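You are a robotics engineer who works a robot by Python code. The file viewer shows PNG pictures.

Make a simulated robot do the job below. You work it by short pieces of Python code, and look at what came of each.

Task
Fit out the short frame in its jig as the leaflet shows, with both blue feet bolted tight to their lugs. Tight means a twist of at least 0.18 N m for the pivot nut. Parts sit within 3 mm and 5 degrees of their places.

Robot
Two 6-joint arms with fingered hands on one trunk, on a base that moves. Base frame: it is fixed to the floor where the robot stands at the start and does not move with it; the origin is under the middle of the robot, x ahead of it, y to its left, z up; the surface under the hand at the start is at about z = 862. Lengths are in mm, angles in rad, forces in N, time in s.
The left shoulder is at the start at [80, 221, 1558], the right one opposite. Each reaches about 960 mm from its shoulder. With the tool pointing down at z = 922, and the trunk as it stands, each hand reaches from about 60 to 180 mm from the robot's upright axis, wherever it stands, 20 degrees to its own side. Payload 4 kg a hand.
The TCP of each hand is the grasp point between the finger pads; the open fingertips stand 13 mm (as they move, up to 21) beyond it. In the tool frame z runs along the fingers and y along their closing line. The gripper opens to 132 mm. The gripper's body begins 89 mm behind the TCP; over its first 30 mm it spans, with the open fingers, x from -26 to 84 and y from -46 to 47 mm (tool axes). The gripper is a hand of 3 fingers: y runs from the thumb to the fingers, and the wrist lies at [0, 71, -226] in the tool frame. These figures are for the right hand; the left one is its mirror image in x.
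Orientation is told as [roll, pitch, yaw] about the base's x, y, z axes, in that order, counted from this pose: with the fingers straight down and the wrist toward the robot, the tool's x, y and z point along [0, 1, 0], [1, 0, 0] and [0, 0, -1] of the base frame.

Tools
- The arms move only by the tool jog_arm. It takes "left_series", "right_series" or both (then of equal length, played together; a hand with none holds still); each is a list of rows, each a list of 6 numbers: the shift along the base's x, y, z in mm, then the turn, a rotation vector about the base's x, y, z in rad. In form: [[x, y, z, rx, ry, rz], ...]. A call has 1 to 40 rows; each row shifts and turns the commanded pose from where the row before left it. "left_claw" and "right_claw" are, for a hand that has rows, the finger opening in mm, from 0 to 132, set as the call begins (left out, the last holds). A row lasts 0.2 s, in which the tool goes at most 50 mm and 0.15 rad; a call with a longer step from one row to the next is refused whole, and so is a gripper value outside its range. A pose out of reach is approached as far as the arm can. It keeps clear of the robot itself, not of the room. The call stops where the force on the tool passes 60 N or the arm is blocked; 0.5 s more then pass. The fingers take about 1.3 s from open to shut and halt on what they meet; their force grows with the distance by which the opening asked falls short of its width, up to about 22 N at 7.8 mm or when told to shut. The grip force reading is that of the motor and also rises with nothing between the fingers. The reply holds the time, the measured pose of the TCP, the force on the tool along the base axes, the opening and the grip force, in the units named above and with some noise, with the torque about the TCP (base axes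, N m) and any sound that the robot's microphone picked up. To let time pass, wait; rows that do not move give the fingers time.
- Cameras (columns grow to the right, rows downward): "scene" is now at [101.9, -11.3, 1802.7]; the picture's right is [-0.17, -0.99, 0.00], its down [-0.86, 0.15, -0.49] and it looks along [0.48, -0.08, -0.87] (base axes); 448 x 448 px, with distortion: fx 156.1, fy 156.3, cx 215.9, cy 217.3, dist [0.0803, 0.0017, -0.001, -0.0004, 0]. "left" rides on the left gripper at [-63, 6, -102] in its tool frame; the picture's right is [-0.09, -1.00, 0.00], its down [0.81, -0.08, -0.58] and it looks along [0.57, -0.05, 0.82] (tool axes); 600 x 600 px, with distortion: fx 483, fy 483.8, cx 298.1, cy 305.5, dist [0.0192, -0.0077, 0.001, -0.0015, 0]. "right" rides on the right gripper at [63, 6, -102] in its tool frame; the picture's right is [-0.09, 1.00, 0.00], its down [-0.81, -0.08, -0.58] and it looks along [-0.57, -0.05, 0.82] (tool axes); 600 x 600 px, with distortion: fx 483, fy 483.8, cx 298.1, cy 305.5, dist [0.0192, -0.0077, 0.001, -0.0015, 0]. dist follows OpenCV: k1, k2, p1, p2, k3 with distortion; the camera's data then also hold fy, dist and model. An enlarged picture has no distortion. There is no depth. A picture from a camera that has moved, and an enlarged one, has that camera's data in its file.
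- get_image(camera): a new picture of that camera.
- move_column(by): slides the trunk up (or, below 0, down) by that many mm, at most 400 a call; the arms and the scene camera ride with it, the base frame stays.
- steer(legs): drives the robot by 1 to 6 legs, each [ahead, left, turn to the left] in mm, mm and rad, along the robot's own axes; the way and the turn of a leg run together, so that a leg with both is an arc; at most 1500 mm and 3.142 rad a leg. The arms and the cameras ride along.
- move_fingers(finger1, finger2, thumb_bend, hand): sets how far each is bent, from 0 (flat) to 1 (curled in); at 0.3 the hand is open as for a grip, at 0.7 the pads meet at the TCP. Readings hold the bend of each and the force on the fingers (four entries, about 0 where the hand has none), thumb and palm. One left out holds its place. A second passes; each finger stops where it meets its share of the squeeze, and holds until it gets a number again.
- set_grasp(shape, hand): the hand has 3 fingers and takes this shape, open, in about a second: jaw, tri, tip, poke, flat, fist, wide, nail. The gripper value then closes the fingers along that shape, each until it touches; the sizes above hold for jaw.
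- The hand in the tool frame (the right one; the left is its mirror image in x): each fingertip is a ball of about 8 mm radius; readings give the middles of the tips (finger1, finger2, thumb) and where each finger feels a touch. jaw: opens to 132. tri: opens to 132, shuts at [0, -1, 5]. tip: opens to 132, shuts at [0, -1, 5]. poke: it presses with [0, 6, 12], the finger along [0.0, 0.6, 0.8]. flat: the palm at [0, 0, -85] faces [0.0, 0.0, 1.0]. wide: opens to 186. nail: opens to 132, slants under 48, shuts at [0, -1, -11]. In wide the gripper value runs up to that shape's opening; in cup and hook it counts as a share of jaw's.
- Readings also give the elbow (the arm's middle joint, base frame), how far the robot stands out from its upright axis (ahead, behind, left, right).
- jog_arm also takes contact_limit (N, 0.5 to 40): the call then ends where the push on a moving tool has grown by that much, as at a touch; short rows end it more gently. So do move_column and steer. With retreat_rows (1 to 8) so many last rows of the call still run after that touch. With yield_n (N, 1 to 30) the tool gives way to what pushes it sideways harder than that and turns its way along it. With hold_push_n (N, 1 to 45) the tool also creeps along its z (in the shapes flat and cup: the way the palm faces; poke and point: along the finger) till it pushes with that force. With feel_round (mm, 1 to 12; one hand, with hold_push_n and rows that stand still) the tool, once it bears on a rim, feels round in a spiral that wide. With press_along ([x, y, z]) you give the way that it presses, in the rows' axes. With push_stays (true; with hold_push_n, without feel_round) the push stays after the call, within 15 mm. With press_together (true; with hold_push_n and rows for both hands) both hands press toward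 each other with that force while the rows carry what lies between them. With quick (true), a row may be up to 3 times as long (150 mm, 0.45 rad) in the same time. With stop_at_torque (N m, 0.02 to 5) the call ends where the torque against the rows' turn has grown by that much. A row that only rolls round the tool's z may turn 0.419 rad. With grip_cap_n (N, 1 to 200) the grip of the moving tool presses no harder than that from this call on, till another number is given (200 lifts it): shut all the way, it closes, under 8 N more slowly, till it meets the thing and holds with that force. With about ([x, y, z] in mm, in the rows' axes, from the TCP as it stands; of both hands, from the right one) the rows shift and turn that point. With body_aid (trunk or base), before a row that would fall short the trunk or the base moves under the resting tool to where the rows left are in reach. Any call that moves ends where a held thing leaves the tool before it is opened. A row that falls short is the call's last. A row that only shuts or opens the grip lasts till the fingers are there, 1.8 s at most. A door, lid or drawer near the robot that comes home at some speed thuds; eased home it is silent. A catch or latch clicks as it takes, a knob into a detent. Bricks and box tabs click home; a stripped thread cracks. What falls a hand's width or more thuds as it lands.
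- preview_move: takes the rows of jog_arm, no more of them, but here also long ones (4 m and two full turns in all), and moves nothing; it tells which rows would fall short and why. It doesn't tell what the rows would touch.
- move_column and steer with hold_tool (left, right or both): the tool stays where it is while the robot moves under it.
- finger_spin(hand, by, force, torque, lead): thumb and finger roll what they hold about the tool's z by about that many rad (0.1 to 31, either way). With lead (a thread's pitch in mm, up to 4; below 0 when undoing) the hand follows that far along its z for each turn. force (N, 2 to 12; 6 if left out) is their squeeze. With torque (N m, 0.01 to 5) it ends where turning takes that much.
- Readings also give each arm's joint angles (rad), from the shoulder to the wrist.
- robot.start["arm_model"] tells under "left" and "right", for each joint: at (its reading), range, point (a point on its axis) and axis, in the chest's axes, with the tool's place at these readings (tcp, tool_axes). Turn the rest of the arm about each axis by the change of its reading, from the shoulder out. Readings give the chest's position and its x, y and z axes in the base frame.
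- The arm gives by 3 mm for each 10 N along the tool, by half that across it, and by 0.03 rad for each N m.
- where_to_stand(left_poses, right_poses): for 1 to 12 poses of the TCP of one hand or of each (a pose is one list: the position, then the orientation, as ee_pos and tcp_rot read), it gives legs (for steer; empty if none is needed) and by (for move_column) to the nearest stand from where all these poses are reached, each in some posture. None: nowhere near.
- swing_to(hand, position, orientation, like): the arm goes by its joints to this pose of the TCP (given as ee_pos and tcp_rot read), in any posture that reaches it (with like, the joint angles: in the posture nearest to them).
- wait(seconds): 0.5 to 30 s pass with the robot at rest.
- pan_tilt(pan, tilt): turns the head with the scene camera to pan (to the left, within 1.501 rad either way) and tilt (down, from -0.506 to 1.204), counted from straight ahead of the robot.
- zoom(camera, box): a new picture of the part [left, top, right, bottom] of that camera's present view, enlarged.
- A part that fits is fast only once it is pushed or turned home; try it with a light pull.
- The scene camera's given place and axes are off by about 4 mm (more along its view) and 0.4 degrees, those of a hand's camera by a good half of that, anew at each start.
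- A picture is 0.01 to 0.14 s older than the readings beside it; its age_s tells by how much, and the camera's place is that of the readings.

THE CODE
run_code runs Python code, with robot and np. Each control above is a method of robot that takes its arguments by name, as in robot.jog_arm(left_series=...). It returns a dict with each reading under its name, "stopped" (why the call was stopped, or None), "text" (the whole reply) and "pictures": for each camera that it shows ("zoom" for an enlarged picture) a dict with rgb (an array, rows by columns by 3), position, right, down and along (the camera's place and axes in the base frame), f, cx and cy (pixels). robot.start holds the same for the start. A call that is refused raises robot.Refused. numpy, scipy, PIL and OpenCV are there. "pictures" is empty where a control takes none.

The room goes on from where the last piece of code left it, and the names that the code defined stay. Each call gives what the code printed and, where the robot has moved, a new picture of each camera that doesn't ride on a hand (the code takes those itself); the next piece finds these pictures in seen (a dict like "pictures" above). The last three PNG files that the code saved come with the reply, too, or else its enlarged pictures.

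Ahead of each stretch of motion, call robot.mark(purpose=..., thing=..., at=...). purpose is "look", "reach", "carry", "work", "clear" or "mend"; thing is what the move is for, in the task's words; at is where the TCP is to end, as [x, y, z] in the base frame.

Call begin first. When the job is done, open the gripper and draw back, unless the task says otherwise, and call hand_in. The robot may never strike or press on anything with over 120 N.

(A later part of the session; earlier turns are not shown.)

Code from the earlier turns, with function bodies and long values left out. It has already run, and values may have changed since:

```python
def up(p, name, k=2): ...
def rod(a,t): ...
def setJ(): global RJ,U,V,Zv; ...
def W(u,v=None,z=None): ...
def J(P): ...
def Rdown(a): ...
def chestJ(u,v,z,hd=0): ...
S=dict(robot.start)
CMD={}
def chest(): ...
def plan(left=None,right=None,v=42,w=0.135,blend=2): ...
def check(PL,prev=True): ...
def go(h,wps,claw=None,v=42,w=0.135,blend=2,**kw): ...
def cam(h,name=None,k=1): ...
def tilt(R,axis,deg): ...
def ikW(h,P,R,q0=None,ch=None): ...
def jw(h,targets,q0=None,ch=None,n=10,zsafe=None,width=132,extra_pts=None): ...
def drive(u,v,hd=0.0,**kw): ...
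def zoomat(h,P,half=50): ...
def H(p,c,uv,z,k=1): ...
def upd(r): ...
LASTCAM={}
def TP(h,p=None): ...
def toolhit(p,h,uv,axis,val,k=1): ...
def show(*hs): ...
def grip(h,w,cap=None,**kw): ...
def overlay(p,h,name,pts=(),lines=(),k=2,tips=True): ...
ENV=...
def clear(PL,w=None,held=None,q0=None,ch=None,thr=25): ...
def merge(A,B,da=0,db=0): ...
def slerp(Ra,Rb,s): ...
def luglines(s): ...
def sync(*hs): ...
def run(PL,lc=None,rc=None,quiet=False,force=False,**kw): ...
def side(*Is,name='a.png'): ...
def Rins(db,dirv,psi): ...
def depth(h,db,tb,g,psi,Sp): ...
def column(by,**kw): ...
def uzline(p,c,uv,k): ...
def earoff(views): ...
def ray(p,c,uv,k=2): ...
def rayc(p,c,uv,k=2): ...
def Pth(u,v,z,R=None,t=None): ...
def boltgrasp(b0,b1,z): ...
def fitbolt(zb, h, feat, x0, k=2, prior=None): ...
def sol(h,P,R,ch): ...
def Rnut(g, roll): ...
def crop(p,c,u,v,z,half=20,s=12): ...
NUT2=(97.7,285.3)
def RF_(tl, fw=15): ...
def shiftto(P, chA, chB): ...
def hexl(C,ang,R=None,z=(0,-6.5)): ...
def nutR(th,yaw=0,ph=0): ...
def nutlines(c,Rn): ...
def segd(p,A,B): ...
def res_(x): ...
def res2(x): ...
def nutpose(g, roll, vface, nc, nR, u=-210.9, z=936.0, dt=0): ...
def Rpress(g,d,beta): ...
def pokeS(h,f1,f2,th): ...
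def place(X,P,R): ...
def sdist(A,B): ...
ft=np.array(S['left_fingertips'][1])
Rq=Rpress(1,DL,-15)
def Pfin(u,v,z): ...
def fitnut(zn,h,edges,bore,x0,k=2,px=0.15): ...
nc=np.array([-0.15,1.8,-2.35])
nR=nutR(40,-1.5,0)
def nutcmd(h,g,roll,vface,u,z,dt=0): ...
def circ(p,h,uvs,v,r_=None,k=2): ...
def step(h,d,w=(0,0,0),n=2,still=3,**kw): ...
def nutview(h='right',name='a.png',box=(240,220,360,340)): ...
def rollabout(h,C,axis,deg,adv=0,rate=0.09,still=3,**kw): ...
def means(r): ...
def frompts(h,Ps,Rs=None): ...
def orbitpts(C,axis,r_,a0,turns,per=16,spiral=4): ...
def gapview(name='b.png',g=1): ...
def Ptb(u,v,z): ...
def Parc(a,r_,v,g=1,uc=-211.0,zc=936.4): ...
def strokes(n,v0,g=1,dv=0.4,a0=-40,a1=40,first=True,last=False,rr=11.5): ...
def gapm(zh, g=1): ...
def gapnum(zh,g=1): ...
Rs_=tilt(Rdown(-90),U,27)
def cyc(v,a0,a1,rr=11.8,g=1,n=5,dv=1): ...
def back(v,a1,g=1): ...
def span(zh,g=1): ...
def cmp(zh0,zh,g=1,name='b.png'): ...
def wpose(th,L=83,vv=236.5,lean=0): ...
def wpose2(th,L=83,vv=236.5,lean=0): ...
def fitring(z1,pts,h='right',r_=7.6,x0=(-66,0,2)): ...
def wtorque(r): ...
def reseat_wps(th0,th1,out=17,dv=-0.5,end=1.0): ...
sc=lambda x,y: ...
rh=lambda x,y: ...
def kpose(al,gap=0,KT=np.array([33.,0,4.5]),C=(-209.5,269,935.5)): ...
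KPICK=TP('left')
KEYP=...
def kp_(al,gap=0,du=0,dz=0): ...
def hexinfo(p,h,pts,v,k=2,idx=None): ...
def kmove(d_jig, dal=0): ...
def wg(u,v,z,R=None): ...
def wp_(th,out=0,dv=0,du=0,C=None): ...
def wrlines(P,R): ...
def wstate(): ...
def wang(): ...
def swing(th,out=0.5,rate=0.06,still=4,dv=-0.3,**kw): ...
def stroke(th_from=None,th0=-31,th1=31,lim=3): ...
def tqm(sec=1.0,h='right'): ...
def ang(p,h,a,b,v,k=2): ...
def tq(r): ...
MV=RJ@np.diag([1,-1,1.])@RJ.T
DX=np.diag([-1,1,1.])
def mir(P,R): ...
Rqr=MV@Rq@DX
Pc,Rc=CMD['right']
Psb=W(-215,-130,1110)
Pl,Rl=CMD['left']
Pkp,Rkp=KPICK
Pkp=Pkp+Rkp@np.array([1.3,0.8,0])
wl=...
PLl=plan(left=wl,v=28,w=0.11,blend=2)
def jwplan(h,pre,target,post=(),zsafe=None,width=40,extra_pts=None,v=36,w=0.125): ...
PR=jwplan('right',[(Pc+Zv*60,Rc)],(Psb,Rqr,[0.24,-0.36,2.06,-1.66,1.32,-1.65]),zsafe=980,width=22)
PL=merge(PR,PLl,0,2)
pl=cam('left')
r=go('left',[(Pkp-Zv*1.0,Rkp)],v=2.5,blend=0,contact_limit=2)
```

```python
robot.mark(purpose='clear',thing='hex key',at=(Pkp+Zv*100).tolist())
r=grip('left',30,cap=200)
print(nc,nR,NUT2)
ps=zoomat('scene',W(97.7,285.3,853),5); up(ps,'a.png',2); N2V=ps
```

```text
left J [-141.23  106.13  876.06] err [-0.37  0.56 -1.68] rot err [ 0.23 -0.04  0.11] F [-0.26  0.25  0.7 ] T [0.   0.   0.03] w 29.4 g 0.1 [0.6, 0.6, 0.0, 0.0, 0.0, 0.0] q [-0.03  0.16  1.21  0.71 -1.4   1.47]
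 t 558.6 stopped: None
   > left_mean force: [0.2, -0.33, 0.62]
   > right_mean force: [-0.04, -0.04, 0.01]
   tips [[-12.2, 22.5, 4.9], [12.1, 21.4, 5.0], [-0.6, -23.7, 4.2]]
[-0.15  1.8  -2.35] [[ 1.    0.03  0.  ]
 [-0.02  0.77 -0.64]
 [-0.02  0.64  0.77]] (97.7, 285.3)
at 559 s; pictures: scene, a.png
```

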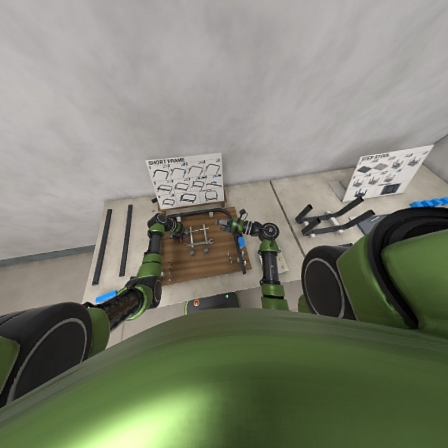

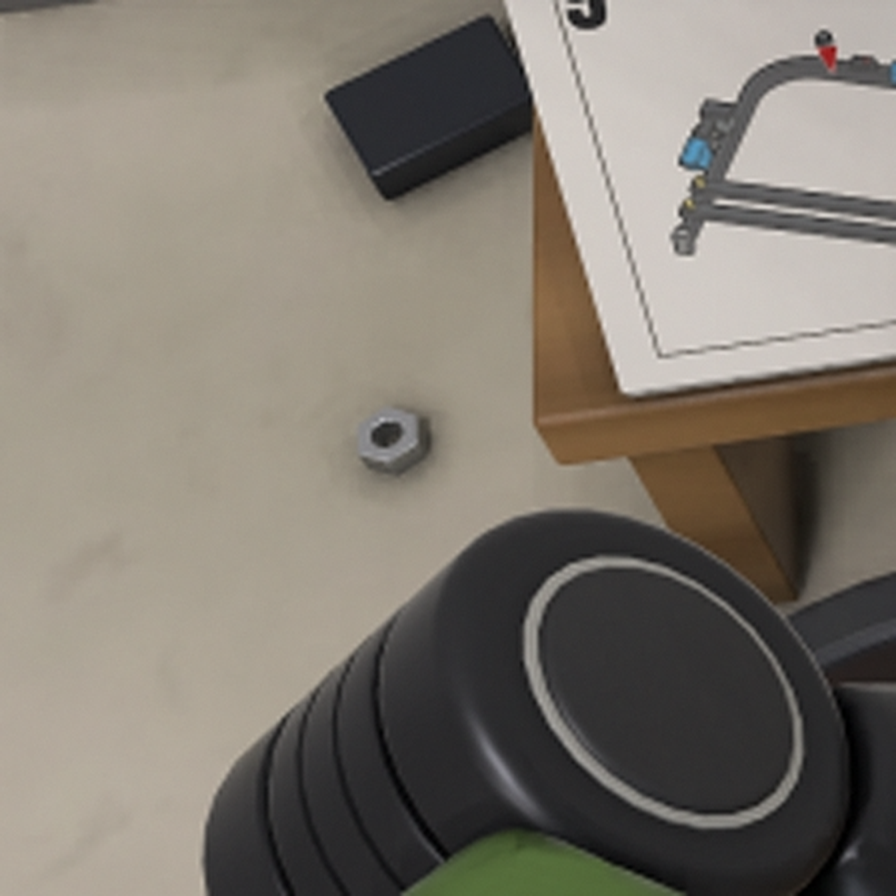

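```python
print('nut',H(ps,'scene',(386,432),856.5,2))
ncL=nc*[-1,1,1]; nRL=nutR(40,1.5,0)
for bu,bv,cz in((-555,200,1460),(-530,200,1480),(-650,200,1400),(-530,100,1460),(-520,60,1450),(-520,0,1420)):
    c2=chestJ(bu,bv,cz,0)
    print(bu,bv,cz,[(a,[s for s in sol('left',W(97.7,285.3,849),Rdown(a),c2)]) for a in(150,210)])
for bu,bv,cz in((-650,-200,1569),(-650,-100,1569),(-650,-30,1569),(-555,-200,1460),(-555,-100,1460),(-555,-30,1460),(-600,-100,1500)):
    c2=chestJ(bu,bv,cz,0); print('stand',bu,bv,cz)
    for roll in(-40,0,25,40):
        print('   roll',roll,sol('left',*nutpose(-1,roll,233.3,ncL,nRL),c2))
    print('   brake',sol('right',W(-197.5,-258,964),Rqr,c2))
    Rsl=MV@Rs_@DX; print('   thumb',sol('left',W(-211,-143.5,890),Rsl,c2))
```

```text
nut [ 98.86 285.17 856.5 ]
-555 200 1460 [(150, [[-0.19, 0.42, 1.09, -2.86, 0.86, -0.44, 'm0.00'], [-0.19, 0.42, 1.09, 0.28, -0.86, 2.7, 'm0.30']]), (210, [[-0.32, 0.48, 0.99, 2.55, 1.05, 1.03, 'm0.31'], [-0.32, 0.48, 0.99, -0.59, -1.05, -2.11, 'm0.89']])]
-530 200 1480 [(150, [[-0.2, 0.35, 1.13, 0.28, -0.83, 2.7, 'm0.30']]), (210, [[-0.33, 0.41, 1.04, 2.54, 1.04, 1.06, 'm0.32'], [-0.33, 0.41, 1.04, -0.6, -1.04, -2.08, 'm0.92']])]
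-650 200 1400 [(150, [[-0.16, 0.76, 0.69, -2.82, 0.81, -0.51, 'm0.04'], [-0.16, 0.76, 0.69, 0.32, -0.81, 2.63, 'm0.37']]), (210, [[-0.27, 0.86, 0.49, 2.53, 0.92, 1.07, 'm0.34'], [-0.27, 0.86, 0.49, -0.62, -0.92, -2.07, 'm0.45']])]
-530 100 1460 [(150, [[-0.0, 0.31, 1.25, -2.74, 0.97, -0.65, 'm0.12'], [-0.0, 0.31, 1.25, 0.4, -0.97, 2.49, 'm0.51']]), (210, [[-0.14, 0.32, 1.23, 2.66, 1.03, 0.81, 'm0.20'], [-0.14, 0.32, 1.23, -0.48, -1.03, -2.34, 'm0.67']])]
-520 60 1450 [(150, [[0.08, 0.28, 1.32, -2.7, 1.05, -0.72, 'm0.16'], [0.08, 0.28, 1.32, 0.44, -1.05, 2.42, 'm0.58']]), (210, [[-0.06, 0.28, 1.33, 2.72, 1.04, 0.7, 'm0.15'], [-0.06, 0.28, 1.33, -0.43, -1.04, -2.44, 'm0.56']])]
-520 0 1420 [(150, [[0.2, 0.3, 1.38, -2.66, 1.17, -0.8, 'm0.20'], [0.2, 0.3, 1.38, 0.48, -1.17, 2.34, 'm0.66']]), (210, [[0.06, 0.27, 1.42, 2.81, 1.07, 0.53, 'm0.05'], [0.06, 0.27, 1.42, -0.33, -1.07, -2.61, 'm0.39']])]
stand -650 -200 1569
   roll -40 [[-0.08, 0.36, 0.59, -1.52, 1.5, -1.47, 'm0.50'], [-0.08, 0.36, 0.59, 1.62, -1.5, 1.68, 'm0.50']]
   roll 0 [[-0.1, 0.09, 1.07, -1.53, 1.48, -1.96, 'm0.52'], [-0.1, 0.09, 1.07, 1.61, -1.48, 1.18, 'm0.52']]
   roll 25 [[-0.11, -0.01, 1.16, -1.53, 1.47, -2.41, 'm0.53'], [-0.11, -0.01, 1.16, 1.62, -1.47, 0.74, 'm0.53']]
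   roll 40 [[-0.11, -0.05, 1.16, -1.52, 1.47, -2.71, 'm0.30'], [-0.11, -0.05, 1.16, 1.62, -1.47, 0.44, 'm0.54']]
   brake [[0.06, -0.26, 1.54, -1.5, 1.13, -2.08, 'm0.87'], [0.06, -0.26, 1.54, 1.64, -1.13, 1.06, 'm0.87']]
   thumb [[0.0, 0.03, 1.24, -1.96, 1.46, -1.85, 'm0.55'], [0.0, 0.03, 1.24, 1.18, -1.46, 1.29, 'm0.55']]
stand -650 -100 1569
   roll -40 [[-0.31, 0.52, 0.3, -1.36, 1.35, -1.61, 'm0.27'], [-0.31, 0.52, 0.3, 1.78, -1.35, 1.53, 'm0.27']]
   roll 0 [[-0.35, 0.16, 0.98, -1.42, 1.25, -2.0, 'm0.76'], [-0.35, 0.16, 0.98, 1.73, -1.25, 1.14, 'm0.76']]
   roll 25 [[-0.39, 0.06, 1.07, -1.4, 1.22, -2.45, 'm0.56'], [-0.39, 0.06, 1.07, 1.74, -1.22, 0.7, 'm0.79']]
   roll 40 [[-0.41, 0.03, 1.07, -1.37, 1.2, -2.75, 'm0.25'], [-0.41, 0.03, 1.07, 1.77, -1.2, 0.39, 'm0.80']]
   brake [[0.42, -0.2, 1.49, -1.61, 1.48, -2.06, 'm0.53'], [0.42, -0.2, 1.49, 1.54, -1.48, 1.08, 'm0.53']]
   thumb [[-0.27, 0.06, 1.2, -1.9, 1.22, -1.76, 'm0.79'], [-0.27, 0.06, 1.2, 1.24, -1.22, 1.38, 'm0.79']]
stand -650 -30 1569
   roll -40 []
   roll 0 [[-0.51, 0.26, 0.83, -1.32, 1.12, -2.08, 'm0.80'], [-0.51, 0.26, 0.83, 1.82, -1.12, 1.06, 'm0.80']]
   roll 25 [[-0.56, 0.16, 0.95, -1.3, 1.08, -2.51, 'm0.49'], [-0.56, 0.16, 0.95, 1.84, -1.08, 0.63, 'm0.91']]
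   roll 40 [[-0.59, 0.13, 0.94, -1.26, 1.06, -2.82, 'm0.18'], [-0.59, 0.13, 0.94, 1.88, -1.06, 0.32, 'm0.91']]
   brake [[0.62, -0.11, 1.41, -1.66, 1.67, -2.07, 'm0.33'], [0.62, -0.11, 1.41, 1.48, -1.67, 1.07, 'm0.33']]
   thumb [[-0.43, 0.14, 1.11, -1.86, 1.06, -1.73, 'm0.95'], [-0.43, 0.14, 1.11, 1.28, -1.06, 1.41, 'm0.95']]
stand -555 -200 1460
   roll -40 [[-0.11, -0.11, 1.56, -1.56, 1.46, -0.97, 'm0.54'], [-0.11, -0.11, 1.56, 1.58, -1.46, 2.17, 'm0.54']]
   roll 0 [[-0.13, -0.27, 1.77, -1.56, 1.44, -1.62, 'm0.57'], [-0.13, -0.27, 1.77, 1.58, -1.44, 1.53, 'm0.57']]
   roll 25 [[-0.15, -0.37, 1.82, -1.55, 1.42, -2.1, 'm0.59'], [-0.15, -0.37, 1.82, 1.59, -1.42, 1.04, 'm0.59']]
   roll 40 [[-0.17, -0.41, 1.81, -1.54, 1.41, -2.41, 'm0.59'], [-0.17, -0.41, 1.81, 1.6, -1.41, 0.73, 'm0.60']]
   brake [[0.09, -0.58, 2.08, -1.6, 1.16, -1.84, 'm0.48'], [0.09, -0.58, 2.08, 1.54, -1.16, 1.3, 'm0.48']]
   thumb [[0.0, -0.3, 1.89, -1.97, 1.58, -1.56, 'm0.43'], [0.0, -0.3, 1.89, 1.17, -1.58, 1.59, 'm0.43']]
stand -555 -100 1460
   roll -40 [[-0.39, -0.05, 1.49, -1.52, 1.18, -0.98, 'm0.82'], [-0.39, -0.05, 1.49, 1.62, -1.18, 2.16, 'm0.82']]
   roll 0 [[-0.46, -0.2, 1.7, -1.54, 1.11, -1.61, 'm0.86'], [-0.46, -0.2, 1.7, 1.6, -1.11, 1.53, 'm0.86']]
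   roll 25 [[-0.53, -0.28, 1.75, -1.52, 1.05, -2.09, 'm0.81'], [-0.53, -0.28, 1.75, 1.63, -1.05, 1.05, 'm0.81']]
   roll 40 [[-0.57, -0.32, 1.75, -1.48, 1.01, -2.41, 'm0.59'], [-0.57, -0.32, 1.75, 1.66, -1.01, 0.73, 'm0.82']]
   brake [[0.61, -0.49, 2.03, -1.63, 1.68, -1.82, 'm0.32'], [0.61, -0.49, 2.03, 1.51, -1.68, 1.32, 'm0.32']]
   thumb [[-0.35, -0.25, 1.85, -2.0, 1.26, -1.4, 'm0.72'], [-0.35, -0.25, 1.85, 1.14, -1.26, 1.74, 'm0.72']]
stand -555 -30 1460
   roll -40 [[-0.56, 0.04, 1.39, -1.49, 1.02, -1.0, 'm0.99'], [-0.56, 0.04, 1.39, 1.65, -1.02, 2.14, 'm0.87']]
   roll 0 [[-0.65, -0.1, 1.61, -1.53, 0.93, -1.61, 'm0.95'], [-0.65, -0.1, 1.61, 1.61, -0.92, 1.53, 'm0.95']]
   roll 25 [[-0.72, -0.18, 1.66, -1.5, 0.85, -2.09, 'm0.90'], [-0.72, -0.18, 1.66, 1.64, -0.85, 1.05, 'm0.90']]
   roll 40 [[-0.77, -0.21, 1.66, -1.46, 0.81, -2.41, 'm0.59'], [-0.77, -0.21, 1.66, 1.69, -0.81, 0.73, 'm0.91']]
   brake [[0.84, -0.36, 1.95, -1.62, 1.92, -1.79, 'm0.09'], [0.84, -0.36, 1.95, 1.52, -1.92, 1.35, 'm0.09']]
   thumb [[-0.56, -0.17, 1.77, -2.05, 1.08, -1.29, 'm0.79'], [-0.56, -0.17, 1.77, 1.09, -1.08, 1.85, 'm0.79']]
stand -600 -100 1500
   roll -40 [[-0.35, 0.11, 1.19, -1.47, 1.24, -1.13, 'm0.77'], [-0.35, 0.11, 1.19, 1.67, -1.24, 2.01, 'm0.77']]
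   roll 0 [[-0.4, -0.07, 1.46, -1.5, 1.17, -1.73, 'm0.83'], [-0.4, -0.07, 1.46, 1.65, -1.17, 1.41, 'm0.83']]
   roll 25 [[-0.45, -0.15, 1.52, -1.48, 1.13, -2.2, 'm0.80'], [-0.45, -0.15, 1.52, 1.67, -1.13, 0.94, 'm0.88']]
   roll 40 [[-0.48, -0.19, 1.52, -1.45, 1.1, -2.51, 'm0.49'], [-0.48, -0.19, 1.52, 1.69, -1.1, 0.63, 'm0.90']]
   brake [[0.5, -0.37, 1.84, -1.63, 1.57, -1.89, 'm0.44'], [0.5, -0.37, 1.84, 1.51, -1.57, 1.25, 'm0.44']]
   thumb [[-0.3, -0.13, 1.62, -1.97, 1.26, -1.52, 'm0.75'], [-0.3, -0.13, 1.62, 1.17, -1.26, 1.62, 'm0.75']]
at 559 s; pictures: none, as the robot has not moved
```

```python
print({k:ENV[k] for k in('leaf1','leaf2','leaf3')})
Rn2=Rdown(150); Pn2=W(97.7,285.3,849)
robot.mark(purpose='reach',thing='second pivot nut',at=Pn2.tolist())
Pc,Rc=CMD['left']
PL=plan(left=[(Pc+Zv*45,Rc),(W(-110,160,1040),Rdown(120)),(W(-70,195,1100),Rn2)],v=36,w=0.125,blend=2); check(PL,prev=False); clear(PL,w={'left':30,'right':22})
r=run(PL); assert not r['stopped']
r=drive(-560,80); r=column(-110)
r=upd(robot.set_grasp(shape='nail',hand='left')); sync(); show()
pl=cam('left','a.png'); ps=zoomat('scene',Pn2,20); up(ps,'b.png',2)
```

```text
{'leaf1': [(45, 300), (-225, 225), (0, 1010)], 'leaf2': [(75, 300), (-225, 225), (0, 1100)], 'leaf3': [(105, 300), (-225, 225), (0, 1260)]}
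left 12 rows; end q [ 0.09  0.22  1.8   0.38 -1.43  2.59] min margin 0.41@11 max err 0.000 dq 0.13
left near: {'table': (12, 0), 'board': (1, 0), 'tools': (-10, 0)}
arm-arm min 194 at row 3 of 12
left J [ -70.82  197.59 1098.94] err [-0.82  2.59 -1.06] rot err [-0.23  0.36  0.2 ] F [ 0.58  1.01 -0.1 ] T [-0.01 -0.03  0.  ] w 31.0 g 0.0 [0.0, 0.1, 0.1, 0.0, 0.1, 0.0] q [ 0.1   0.21  1.81  0.39 -1.44  2.59]
 t 561.6 stopped: None
base J [-562.75   74.98] hd -0.4316048213152513
left J [  21.61  302.11 1099.54] err [0.39 0.37 0.87] rot err [-0.01 -0.02  0.05] F [-0.03  0.41  0.1 ] T [ 0.02 -0.01  0.01] w 31.0 g 0.0 [0.0, 0.0, 0.0, 0.0, 0.0, 0.0] q [ 0.09  0.21  1.81  0.39 -1.43  2.59]
right J [-124.76  -22.74 1111.36] err [-0.03  0.37  0.53] rot err [-0.01  0.01  0.04] F [-0.23 -0.16  0.5 ] T [ 0.02 -0.   -0.01] w 20.5 g 0.0 [0.1, 0.0, 0.0, 0.0, 0.0, 0.0] q [ 0.24 -0.38  2.07 -1.66  1.32 -1.65]
 t 563.7 stopped: None
chest z 1459.6 None
left J [ 22.16 301.92 988.02] err [-0.14  0.01 -0.24] rot err [ 0.01 -0.04 -0.04] F [-0.32  0.46 -0.2 ] T [-0.01  0.01  0.  ] w 132.0 g 0.2 [0.0, 0.0, 0.1, 0.1, 0.0, 0.0] q [ 0.09  0.21  1.81  0.39 -1.43  2.59]
right J [-123.41  -23.17  999.31] err [-0.51 -0.04 -0.14] rot err [-0.03  0.02 -0.  ] F [-0.38 -0.44 -1.1 ] T [ 0.01 -0.    0.  ] w 20.5 g 0.1 [0.0, 0.1, 0.0, 0.0, 0.0, 0.1] q [ 0.24 -0.38  2.07 -1.66  1.32 -1.65]
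 t 566.6 stopped: None
at 567 s; pictures: scene, a.png, b.png
```

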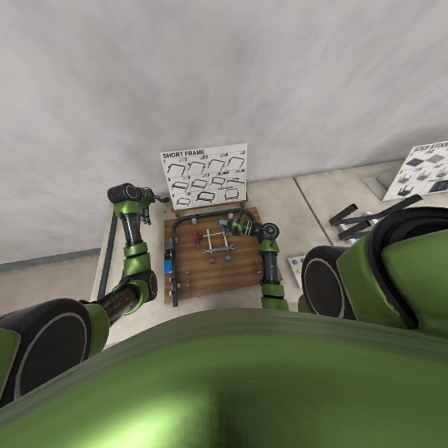

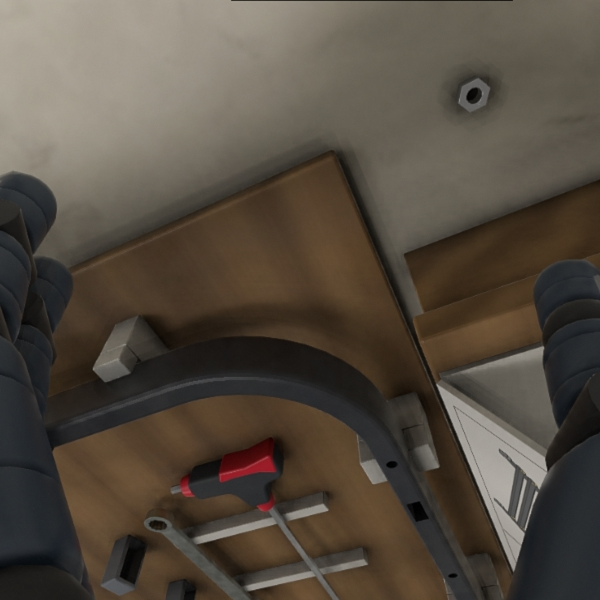

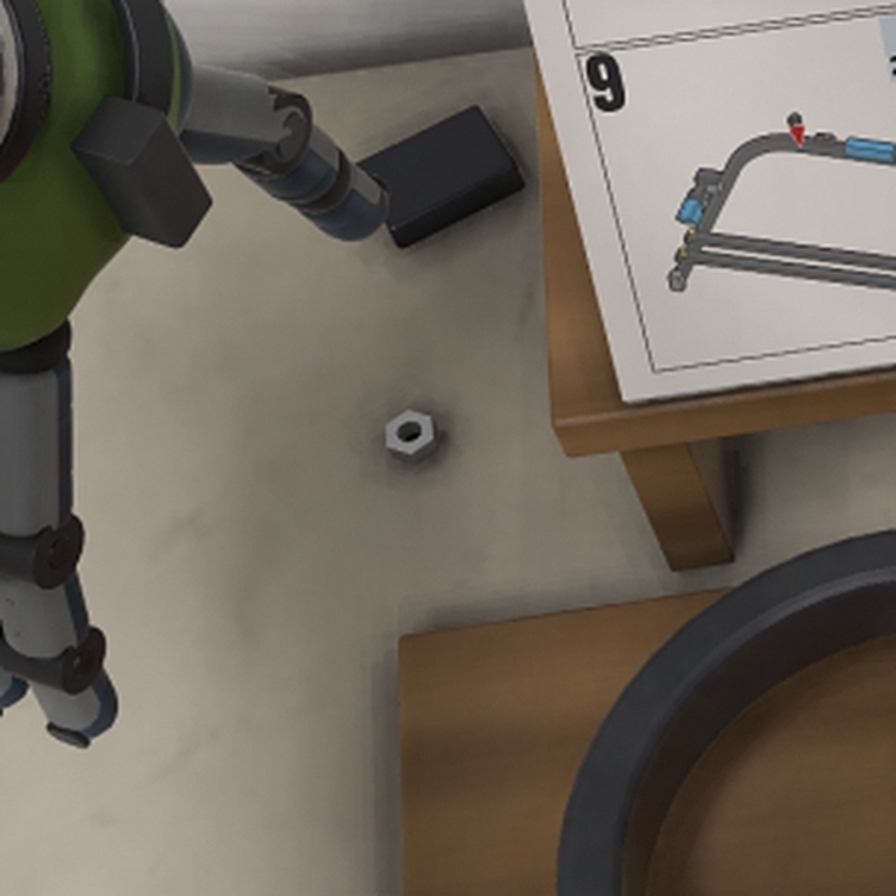

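```python
N2=H(pl,'left',(474,95),856.5); print(N2,H(ps,'scene',(410,432),856.5,2))
Pn2=W(N2[0],N2[1],849)-Rn2@np.array([0,4,0.])
PL=plan(left=[(Pn2+Zv*75+RJ@np.array([-15,8,0.]),Rn2),(Pn2+Zv*30,Rn2)],v=26,blend=2); clear(PL,w={'left':60,'right':22})
r=run(PL,lc=24); assert not r['stopped']
zn=zoomat('left',W(N2[0],N2[1],856),50); overlay(zn,'left','a.png',k=2)
pl=cam('left','b.png')
```

```text
[ 98.7  286.53 856.5 ] [ 99.08 285.58 856.5 ]
left near: {'table': (14, 8), 'leaf1': (20, 8), 'leaf2': (20, 8), 'leaf3': (20, 8)}
arm-arm min 274 at row 8 of 8
left J [101.04 285.32 878.79] err [-1.13  0.79 -0.21] rot err [-0.09  0.15  0.1 ] F [-0.71 -0.59 -0.2 ] T [ 0.01 -0.01  0.03] w 24.4 g 0.0 [0.0, 0.1, 0.0, 0.0, 0.0, 0.1] q [ 0.05  0.38  1.24  0.41 -1.05  2.48]
 t 568.8 stopped: None
at 569 s; pictures: scene, a.png, b.png
```

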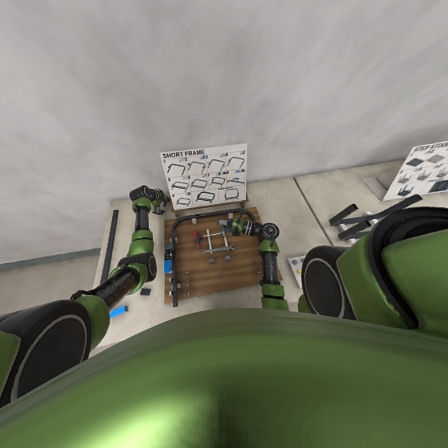

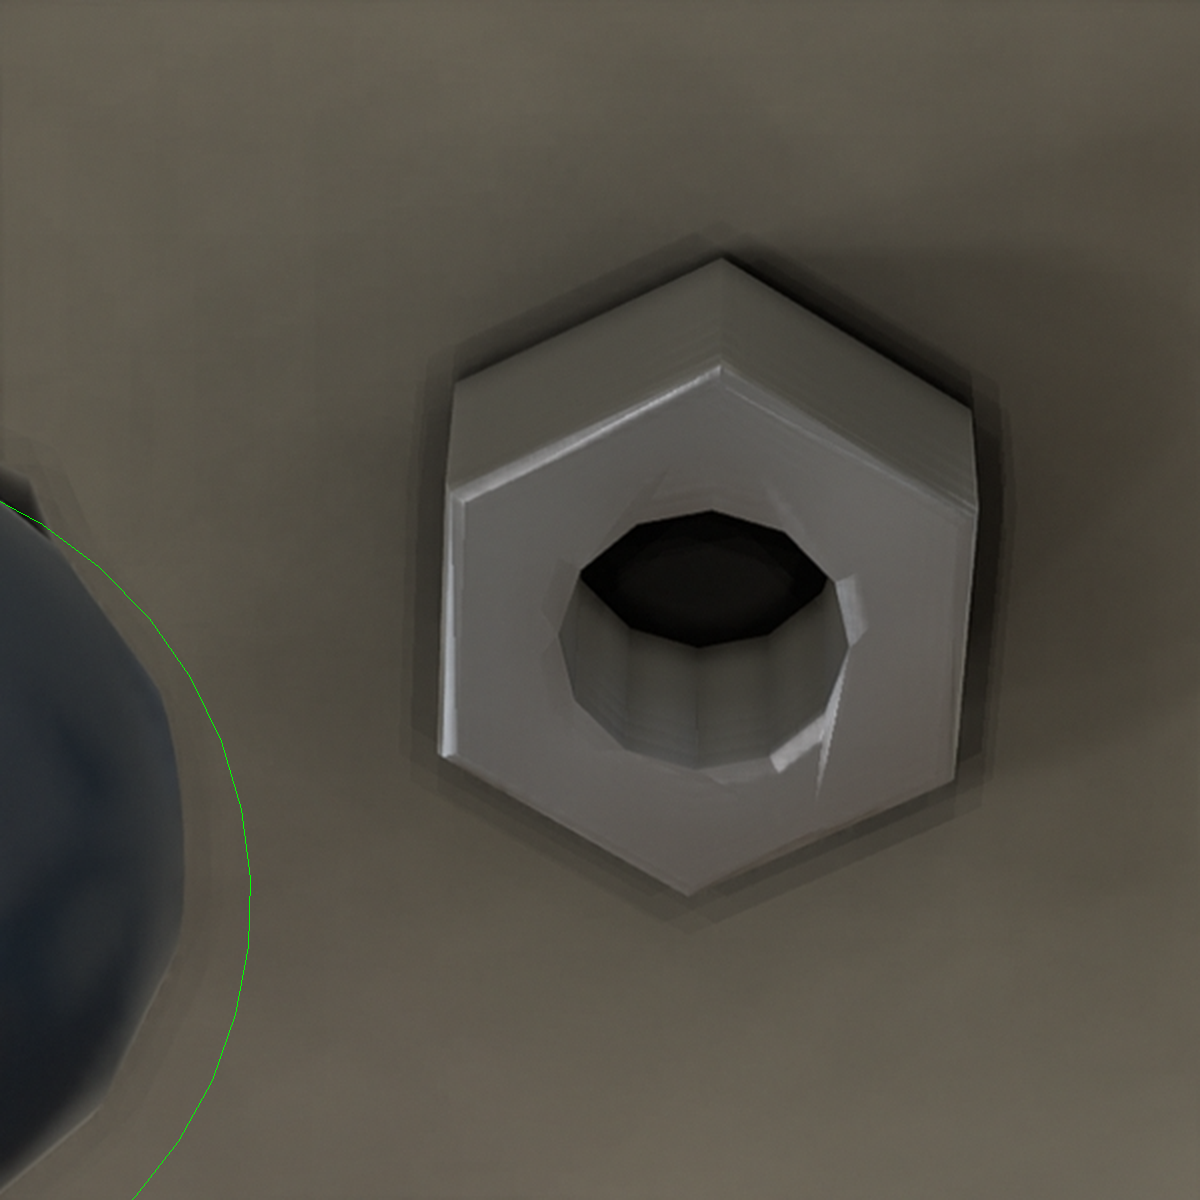

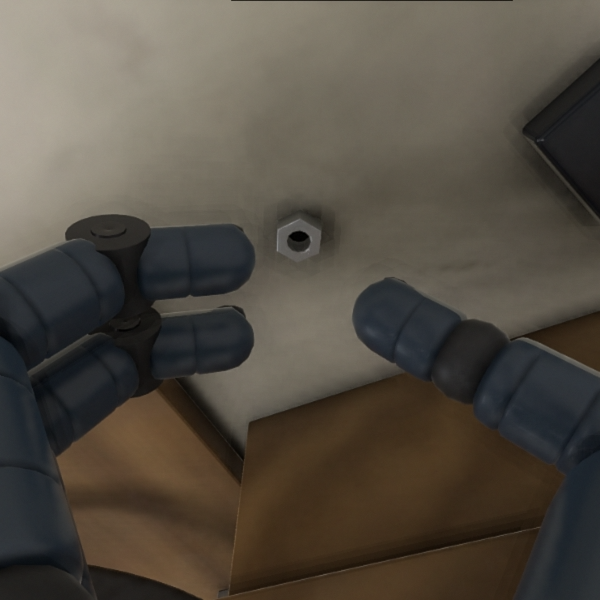

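```python
cs=[(721,364),(977,508),(954,779),(690,896),(438,754),(448,491)]
P,R=TP('left',zn)
X=np.array([R.T@(W(H(zn,'left',c,856.5,2))-P) for c in cs]); c0=X.mean(0); d=X-c0
a=np.degrees(np.angle(np.exp(6j*np.arctan2(d[:,1],d[:,0])).mean()))/6; print(c0,np.hypot(d[:,0],d[:,1]).round(2),a)
Pc,Rc=CMD['left']; Rn=Rc@rod(np.array([0,0,1.]),np.radians(a))
Pt=Pc+R@np.array([c0[0],c0[1]-4,0])
r=go('left',[(Pt-Zv*18,Rn),(Pt-Zv*34,Rn)],v=4,blend=0.5,contact_limit=3)
zn=zoomat('left',W(N2[0],N2[1],856),70); overlay(zn,'left','a.png',k=1)
```

```text
[-1.05  2.52 22.29] [7.17 7.36 7.29 7.27 7.32 7.24] -2.446230488155402
left J [104.17 285.11 848.2 ] err [ 0.06  0.07 -0.4 ] rot err [-0.    0.04 -0.06] F [-0.33  1.58  1.3 ] T [-0.06 -0.01 -0.01] w 24.0 g 0.0 [0.1, 0.0, 0.0, 0.0, 0.7, 0.0] q [ 0.04  0.39  1.14  0.41 -0.94  2.48]
 t 571.3 stopped: stopped in row 9 (left hand): the force on the tool changed by as much as was asked; the commanded pose now lies on the row's line, as far along as the tool got
   > stopped in row 9 (left hand): the force on the tool changed by as much as was asked; the commanded pose now lies on the row's line, as far along as the tool got
at 571 s; pictures: scene, a.png
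```

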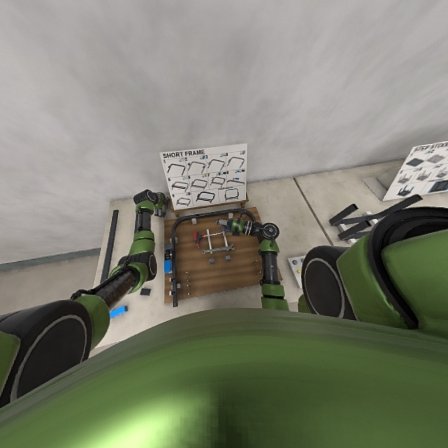

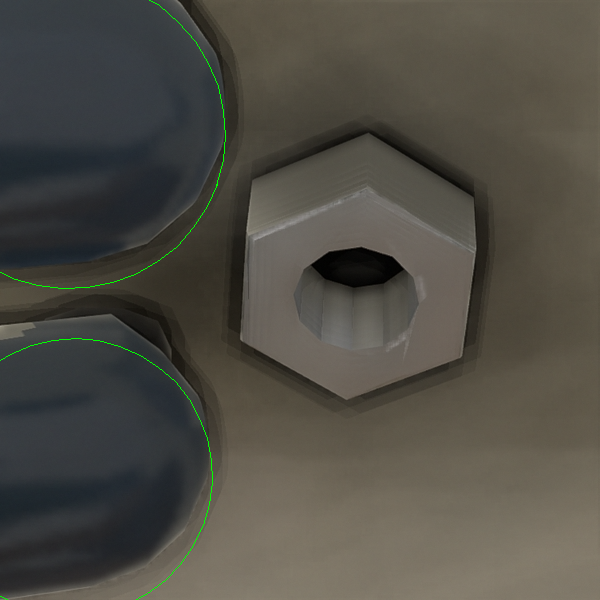

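```python
P,R=TP('left',zn)
cs=[(367,184),(477,248),(461,358),(347,400),(240,341),(247,233)]
for zt in(-7.0,-7.8,-8.5):
    X=np.array([toolhit(zn,'left',c,2,zt) for c in cs]); c0=X.mean(0); d=X-c0; print(c0.round(2),np.hypot(d[:,0],d[:,1]).mean().round(2),np.degrees(np.angle(np.exp(6j*np.arctan2(d[:,1],d[:,0])).mean()))/6)
```

```text
[ 0.16  4.6  -7.  ] 7.42 -0.1820914377249628
[-0.39  4.62 -7.8 ] 7.36 -0.18209143772492506
[-0.87  4.65 -8.5 ] 7.3 -0.1820914377249171
at 571 s; pictures: none, as the robot has not moved
```

```python
r=grip('left',0,cap=5,hold_push_n=3); sync('left'); print(S['left_touch'])
zn0=zoomat('left',W(N2[0],N2[1],856),60)
robot.mark(purpose='carry',thing='second pivot nut',at=nutpose(-1,0,233.3,ncL,nRL)[0].tolist())
Pc,Rc=CMD['left']
r=go('left',[(Pc+Zv*40,Rc)],v=8,blend=1); print(S['left_touch'],S['left_fingertips'])
P,R=TP('left'); zn=zoomat('left',P+R@np.array([0,2,-3.]),60); LASTCAM['left']=zn
up(zn0,'b.png',1); overlay(zn,'left','a.png',lines=nutlines(P+R@ncL,R@nutR(36,1.5,0)),k=2,tips=False)
```

```text
left J [104.37 285.22 848.18] err [ 0.27  0.17 -0.42] rot err [ 0.02  0.05 -0.04] F [ 0.28 -0.15  1.8 ] T [ 0.    0.01 -0.05] w 1.6 g 4.7 [3.4, 3.6, 0.0, 0.1, 5.3, 0.1] q [ 0.04  0.39  1.14  0.41 -0.94  2.48]
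 t 573.0 stopped: None
   tips [[-12.1, 9.0, -10.4], [11.4, 8.7, -10.1], [-0.3, -10.2, -13.0]]
[[-6.7, 3.1, -3.8], [7.1, 4.2, -4.2], [0.1, -4.3, -9.0]]
left J [103.63 284.96 887.53] err [-0.64 -0.17 -1.01] rot err [-0.05  0.02 -0.01] F [-0.35 -0.24  1.1 ] T [-0.04  0.01  0.01] w 0.0 g 4.8 [3.0, 2.9, 0.1, 0.0, 3.9, 0.0] q [ 0.04  0.38  1.27  0.38 -1.05  2.53]
 t 574.6 stopped: None
[[-7.3, 2.8, -4.1], [6.8, 2.8, -2.8], [-0.2, -1.7, -8.3]] [[-12.1, 8.9, -11.2], [12.3, 8.0, -11.0], [-0.1, -6.9, -12.7]]
at 575 s; pictures: scene, b.png, a.png
```

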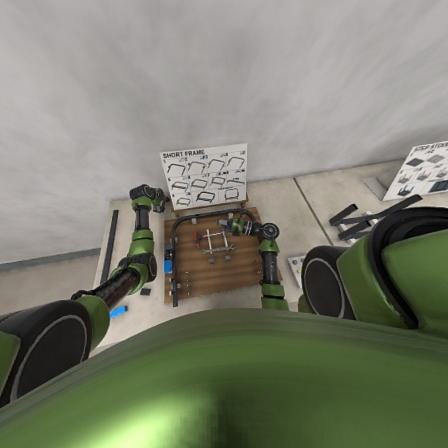

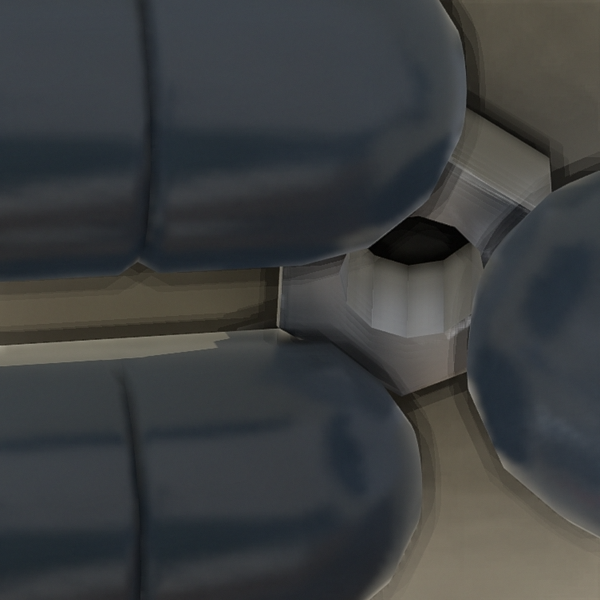

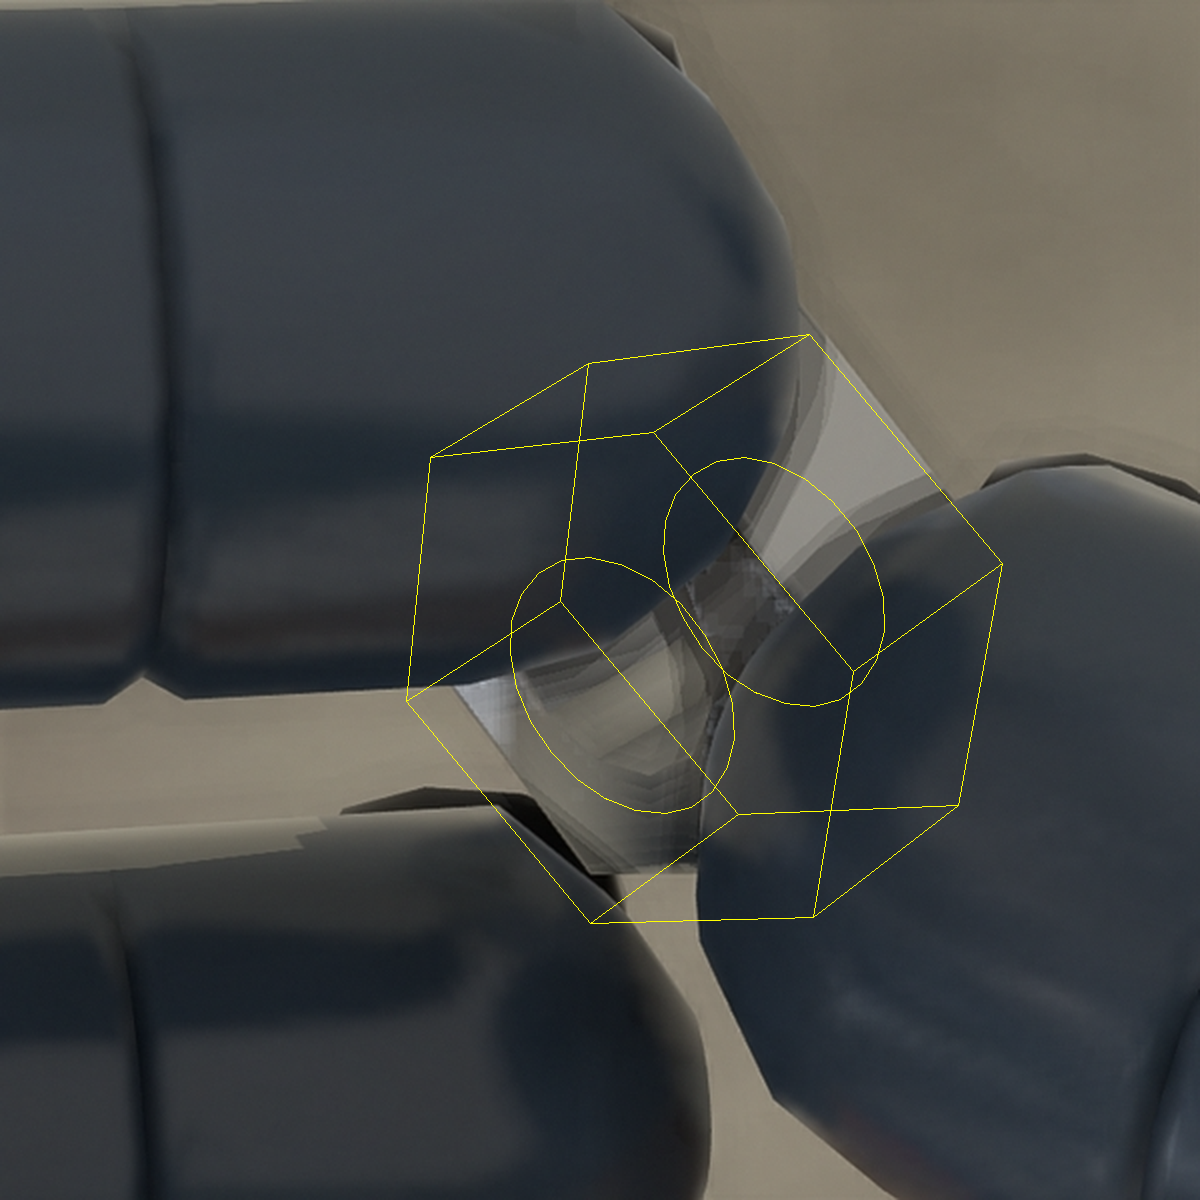

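```python
nc,nR=fitnut(zn,'left',[('T',0,[(452,685),(590,873)]),('T',5,[(590,873),(695,873)]),('B',3,[(800,305),(955,498)]),('T',3,[(742,525),(795,606)])],[],[0,1.8,-2.4,36,1.5,0],px=0.4)
P,R=TP('left',zn); overlay(zn,'left','a.png',lines=nutlines(P+R@nc,R@nR),k=2,tips=False)
print(J(TP('right')[0]),S['right_shape'])
print(ft, Rq.round(3))
```

```text
nut [ 0.8   1.82  0.59 42.17 -1.24 -1.5 ] [ 1.4  0.2  0.1 -0.4  2.   1.1 -2.   0.6  2.  -0.4 -0.5]
[-123.42  -23.26  999.13] jaw
[12.2 30.7  4.6] [[-0.77 -0.29  0.56]
 [-0.59  0.64 -0.48]
 [-0.22 -0.71 -0.67]]
at 575 s; pictures: a.png
```

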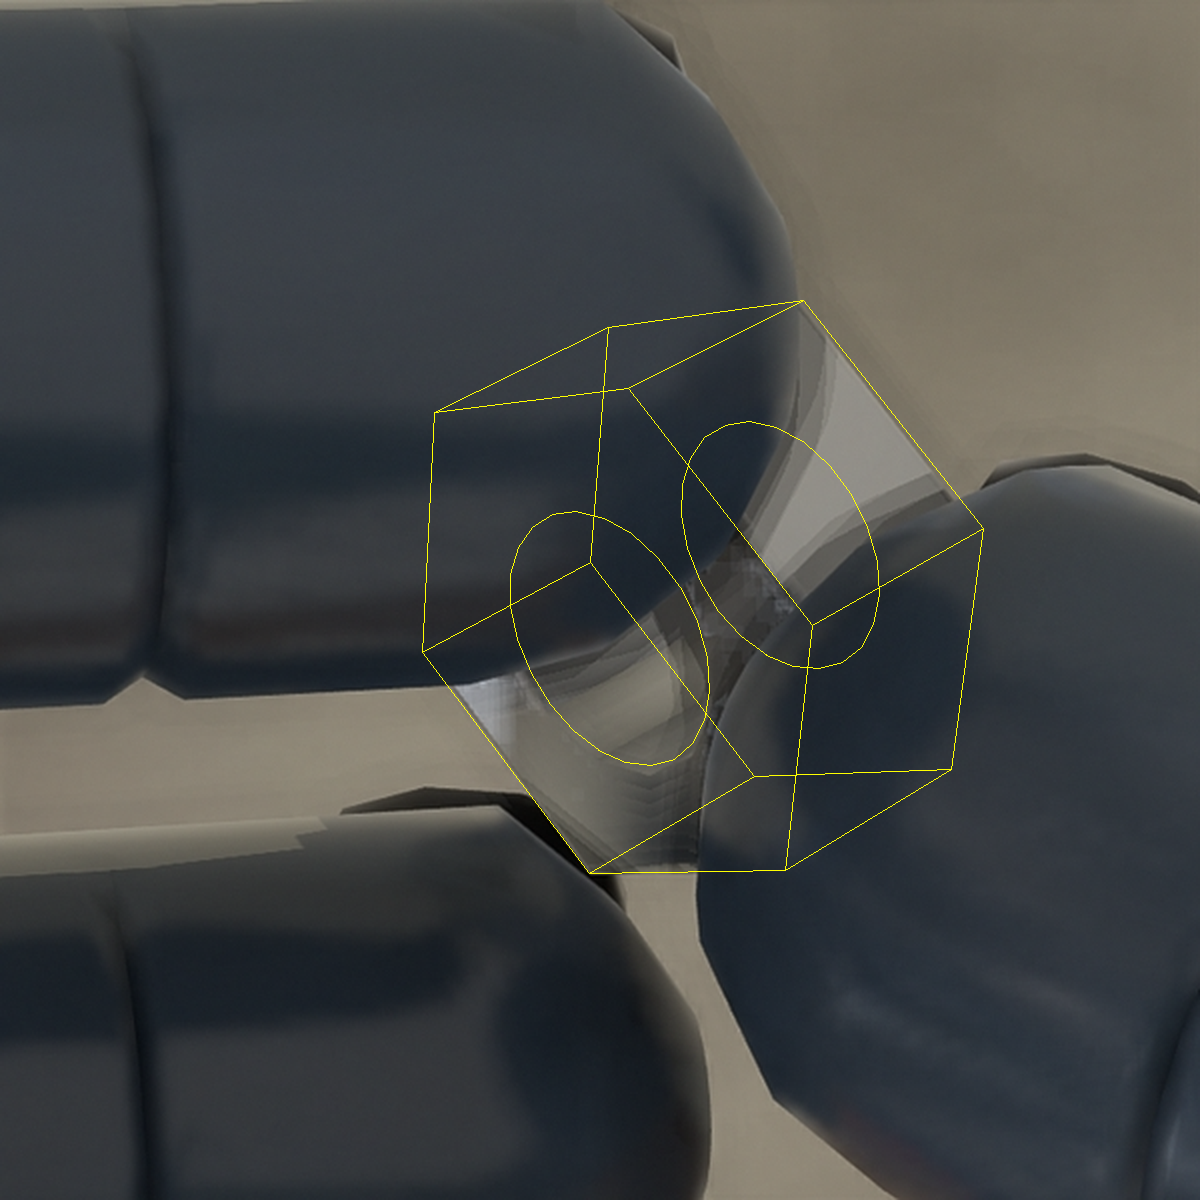

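```python
nc,nR=fitnut(zn,'left',[('T',0,[(452,685),(590,873)]),('T',5,[(590,873),(695,873)]),('B',3,[(800,305),(955,498)]),('T',3,[(742,525),(795,606)])],[],[0,1.8,-2.4,36,1.5,0],px=0.1)
Pp,Rp2=nutpose(-1,-22,225,nc,nR)
Pc,Rc=CMD['left']
PL=plan(left=[(Pc+Zv*60+RJ@np.array([-25,8,0.]),Rc),(W(-40,270,990),slerp(Rc,Rp2,0.4)),(W(-120,190,990),Rp2)],v=36,w=0.12,blend=2); check(PL,prev=False); clear(PL,w={'left':5,'right':22})
r=run(PL); assert not r['stopped']; print(S['left_touch'])
r=column(110); assert not r['stopped']
r=drive(-650,-197); print(S['left_touch'])
P,R=TP('left'); zn=zoomat('left',P+R@np.array([0,2,-3.]),60); overlay(zn,'left','a.png',lines=nutlines(P+R@nc,R@nR),k=2,tips=False)
ps=zoomat('scene',W(-220,-245,936),8); overlay(ps,'scene','b.png',lines=luglines(-1),k=2)
```

```text
nut [ 0.08  1.94 -0.41 42.31 -1.88 -2.17] [ 1.9  0.4  0.1 -0.4  2.5  2.  -2.4  0.3  0.8 -0.6 -0.7]
left 15 rows; end q [ 0.27  0.09  1.56  1.57 -1.87  2.03] min margin 0.14@14 max err 0.000 dq 0.13
left near: {'table': (23, 0), 'leaf1': (21, 0), 'leaf2': (21, 0), 'leaf3': (21, 0)}
arm-arm min 170 at row 15 of 15
left J [-120.04  191.05  990.53] err [-0.04  1.05  0.53] rot err [-0.14  0.2   0.05] F [ 0.65 -0.32 -0.3 ] T [ 0.01 -0.01 -0.01] w 0.1 g 4.7 [4.0, 4.0, 0.0, 0.0, 4.4, 0.0] q [ 0.27  0.09  1.57  1.57 -1.88  2.03]
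 t 578.0 stopped: None
[[-6.5, 2.9, -2.4], [6.7, 2.9, -3.1], [1.5, -1.5, -7.4]]
chest z 1567.8 None
base J [-646.21 -192.19] hd 0.5997192099202299
left J [-205.56  -75.91 1100.08] err [-0.04 -0.13 -0.01] rot err [-0.09 -0.    0.02] F [ 0.17  0.38 -0.2 ] T [0.03 0.01 0.01] w 0.1 g 5.4 [4.0, 4.0, 0.1, 0.0, 4.3, 0.0] q [ 0.26  0.09  1.57  1.57 -1.88  2.03]
right J [-207.41 -290.24 1109.46] err [-0.02 -0.59  0.03] rot err [-0.02  0.02 -0.01] F [ 0.16 -0.23  0.4 ] T [-0.   -0.01  0.01] w 20.5 g 0.1 [0.1, 0.0, 0.0, 0.0, 0.1, 0.0] q [ 0.24 -0.38  2.07 -1.66  1.32 -1.65]
 t 582.7 stopped: None
[[-6.7, 2.8, -3.0], [7.0, 3.1, -3.3], [0.7, -2.6, -8.5]]
at 583 s; pictures: scene, a.png, b.png
```

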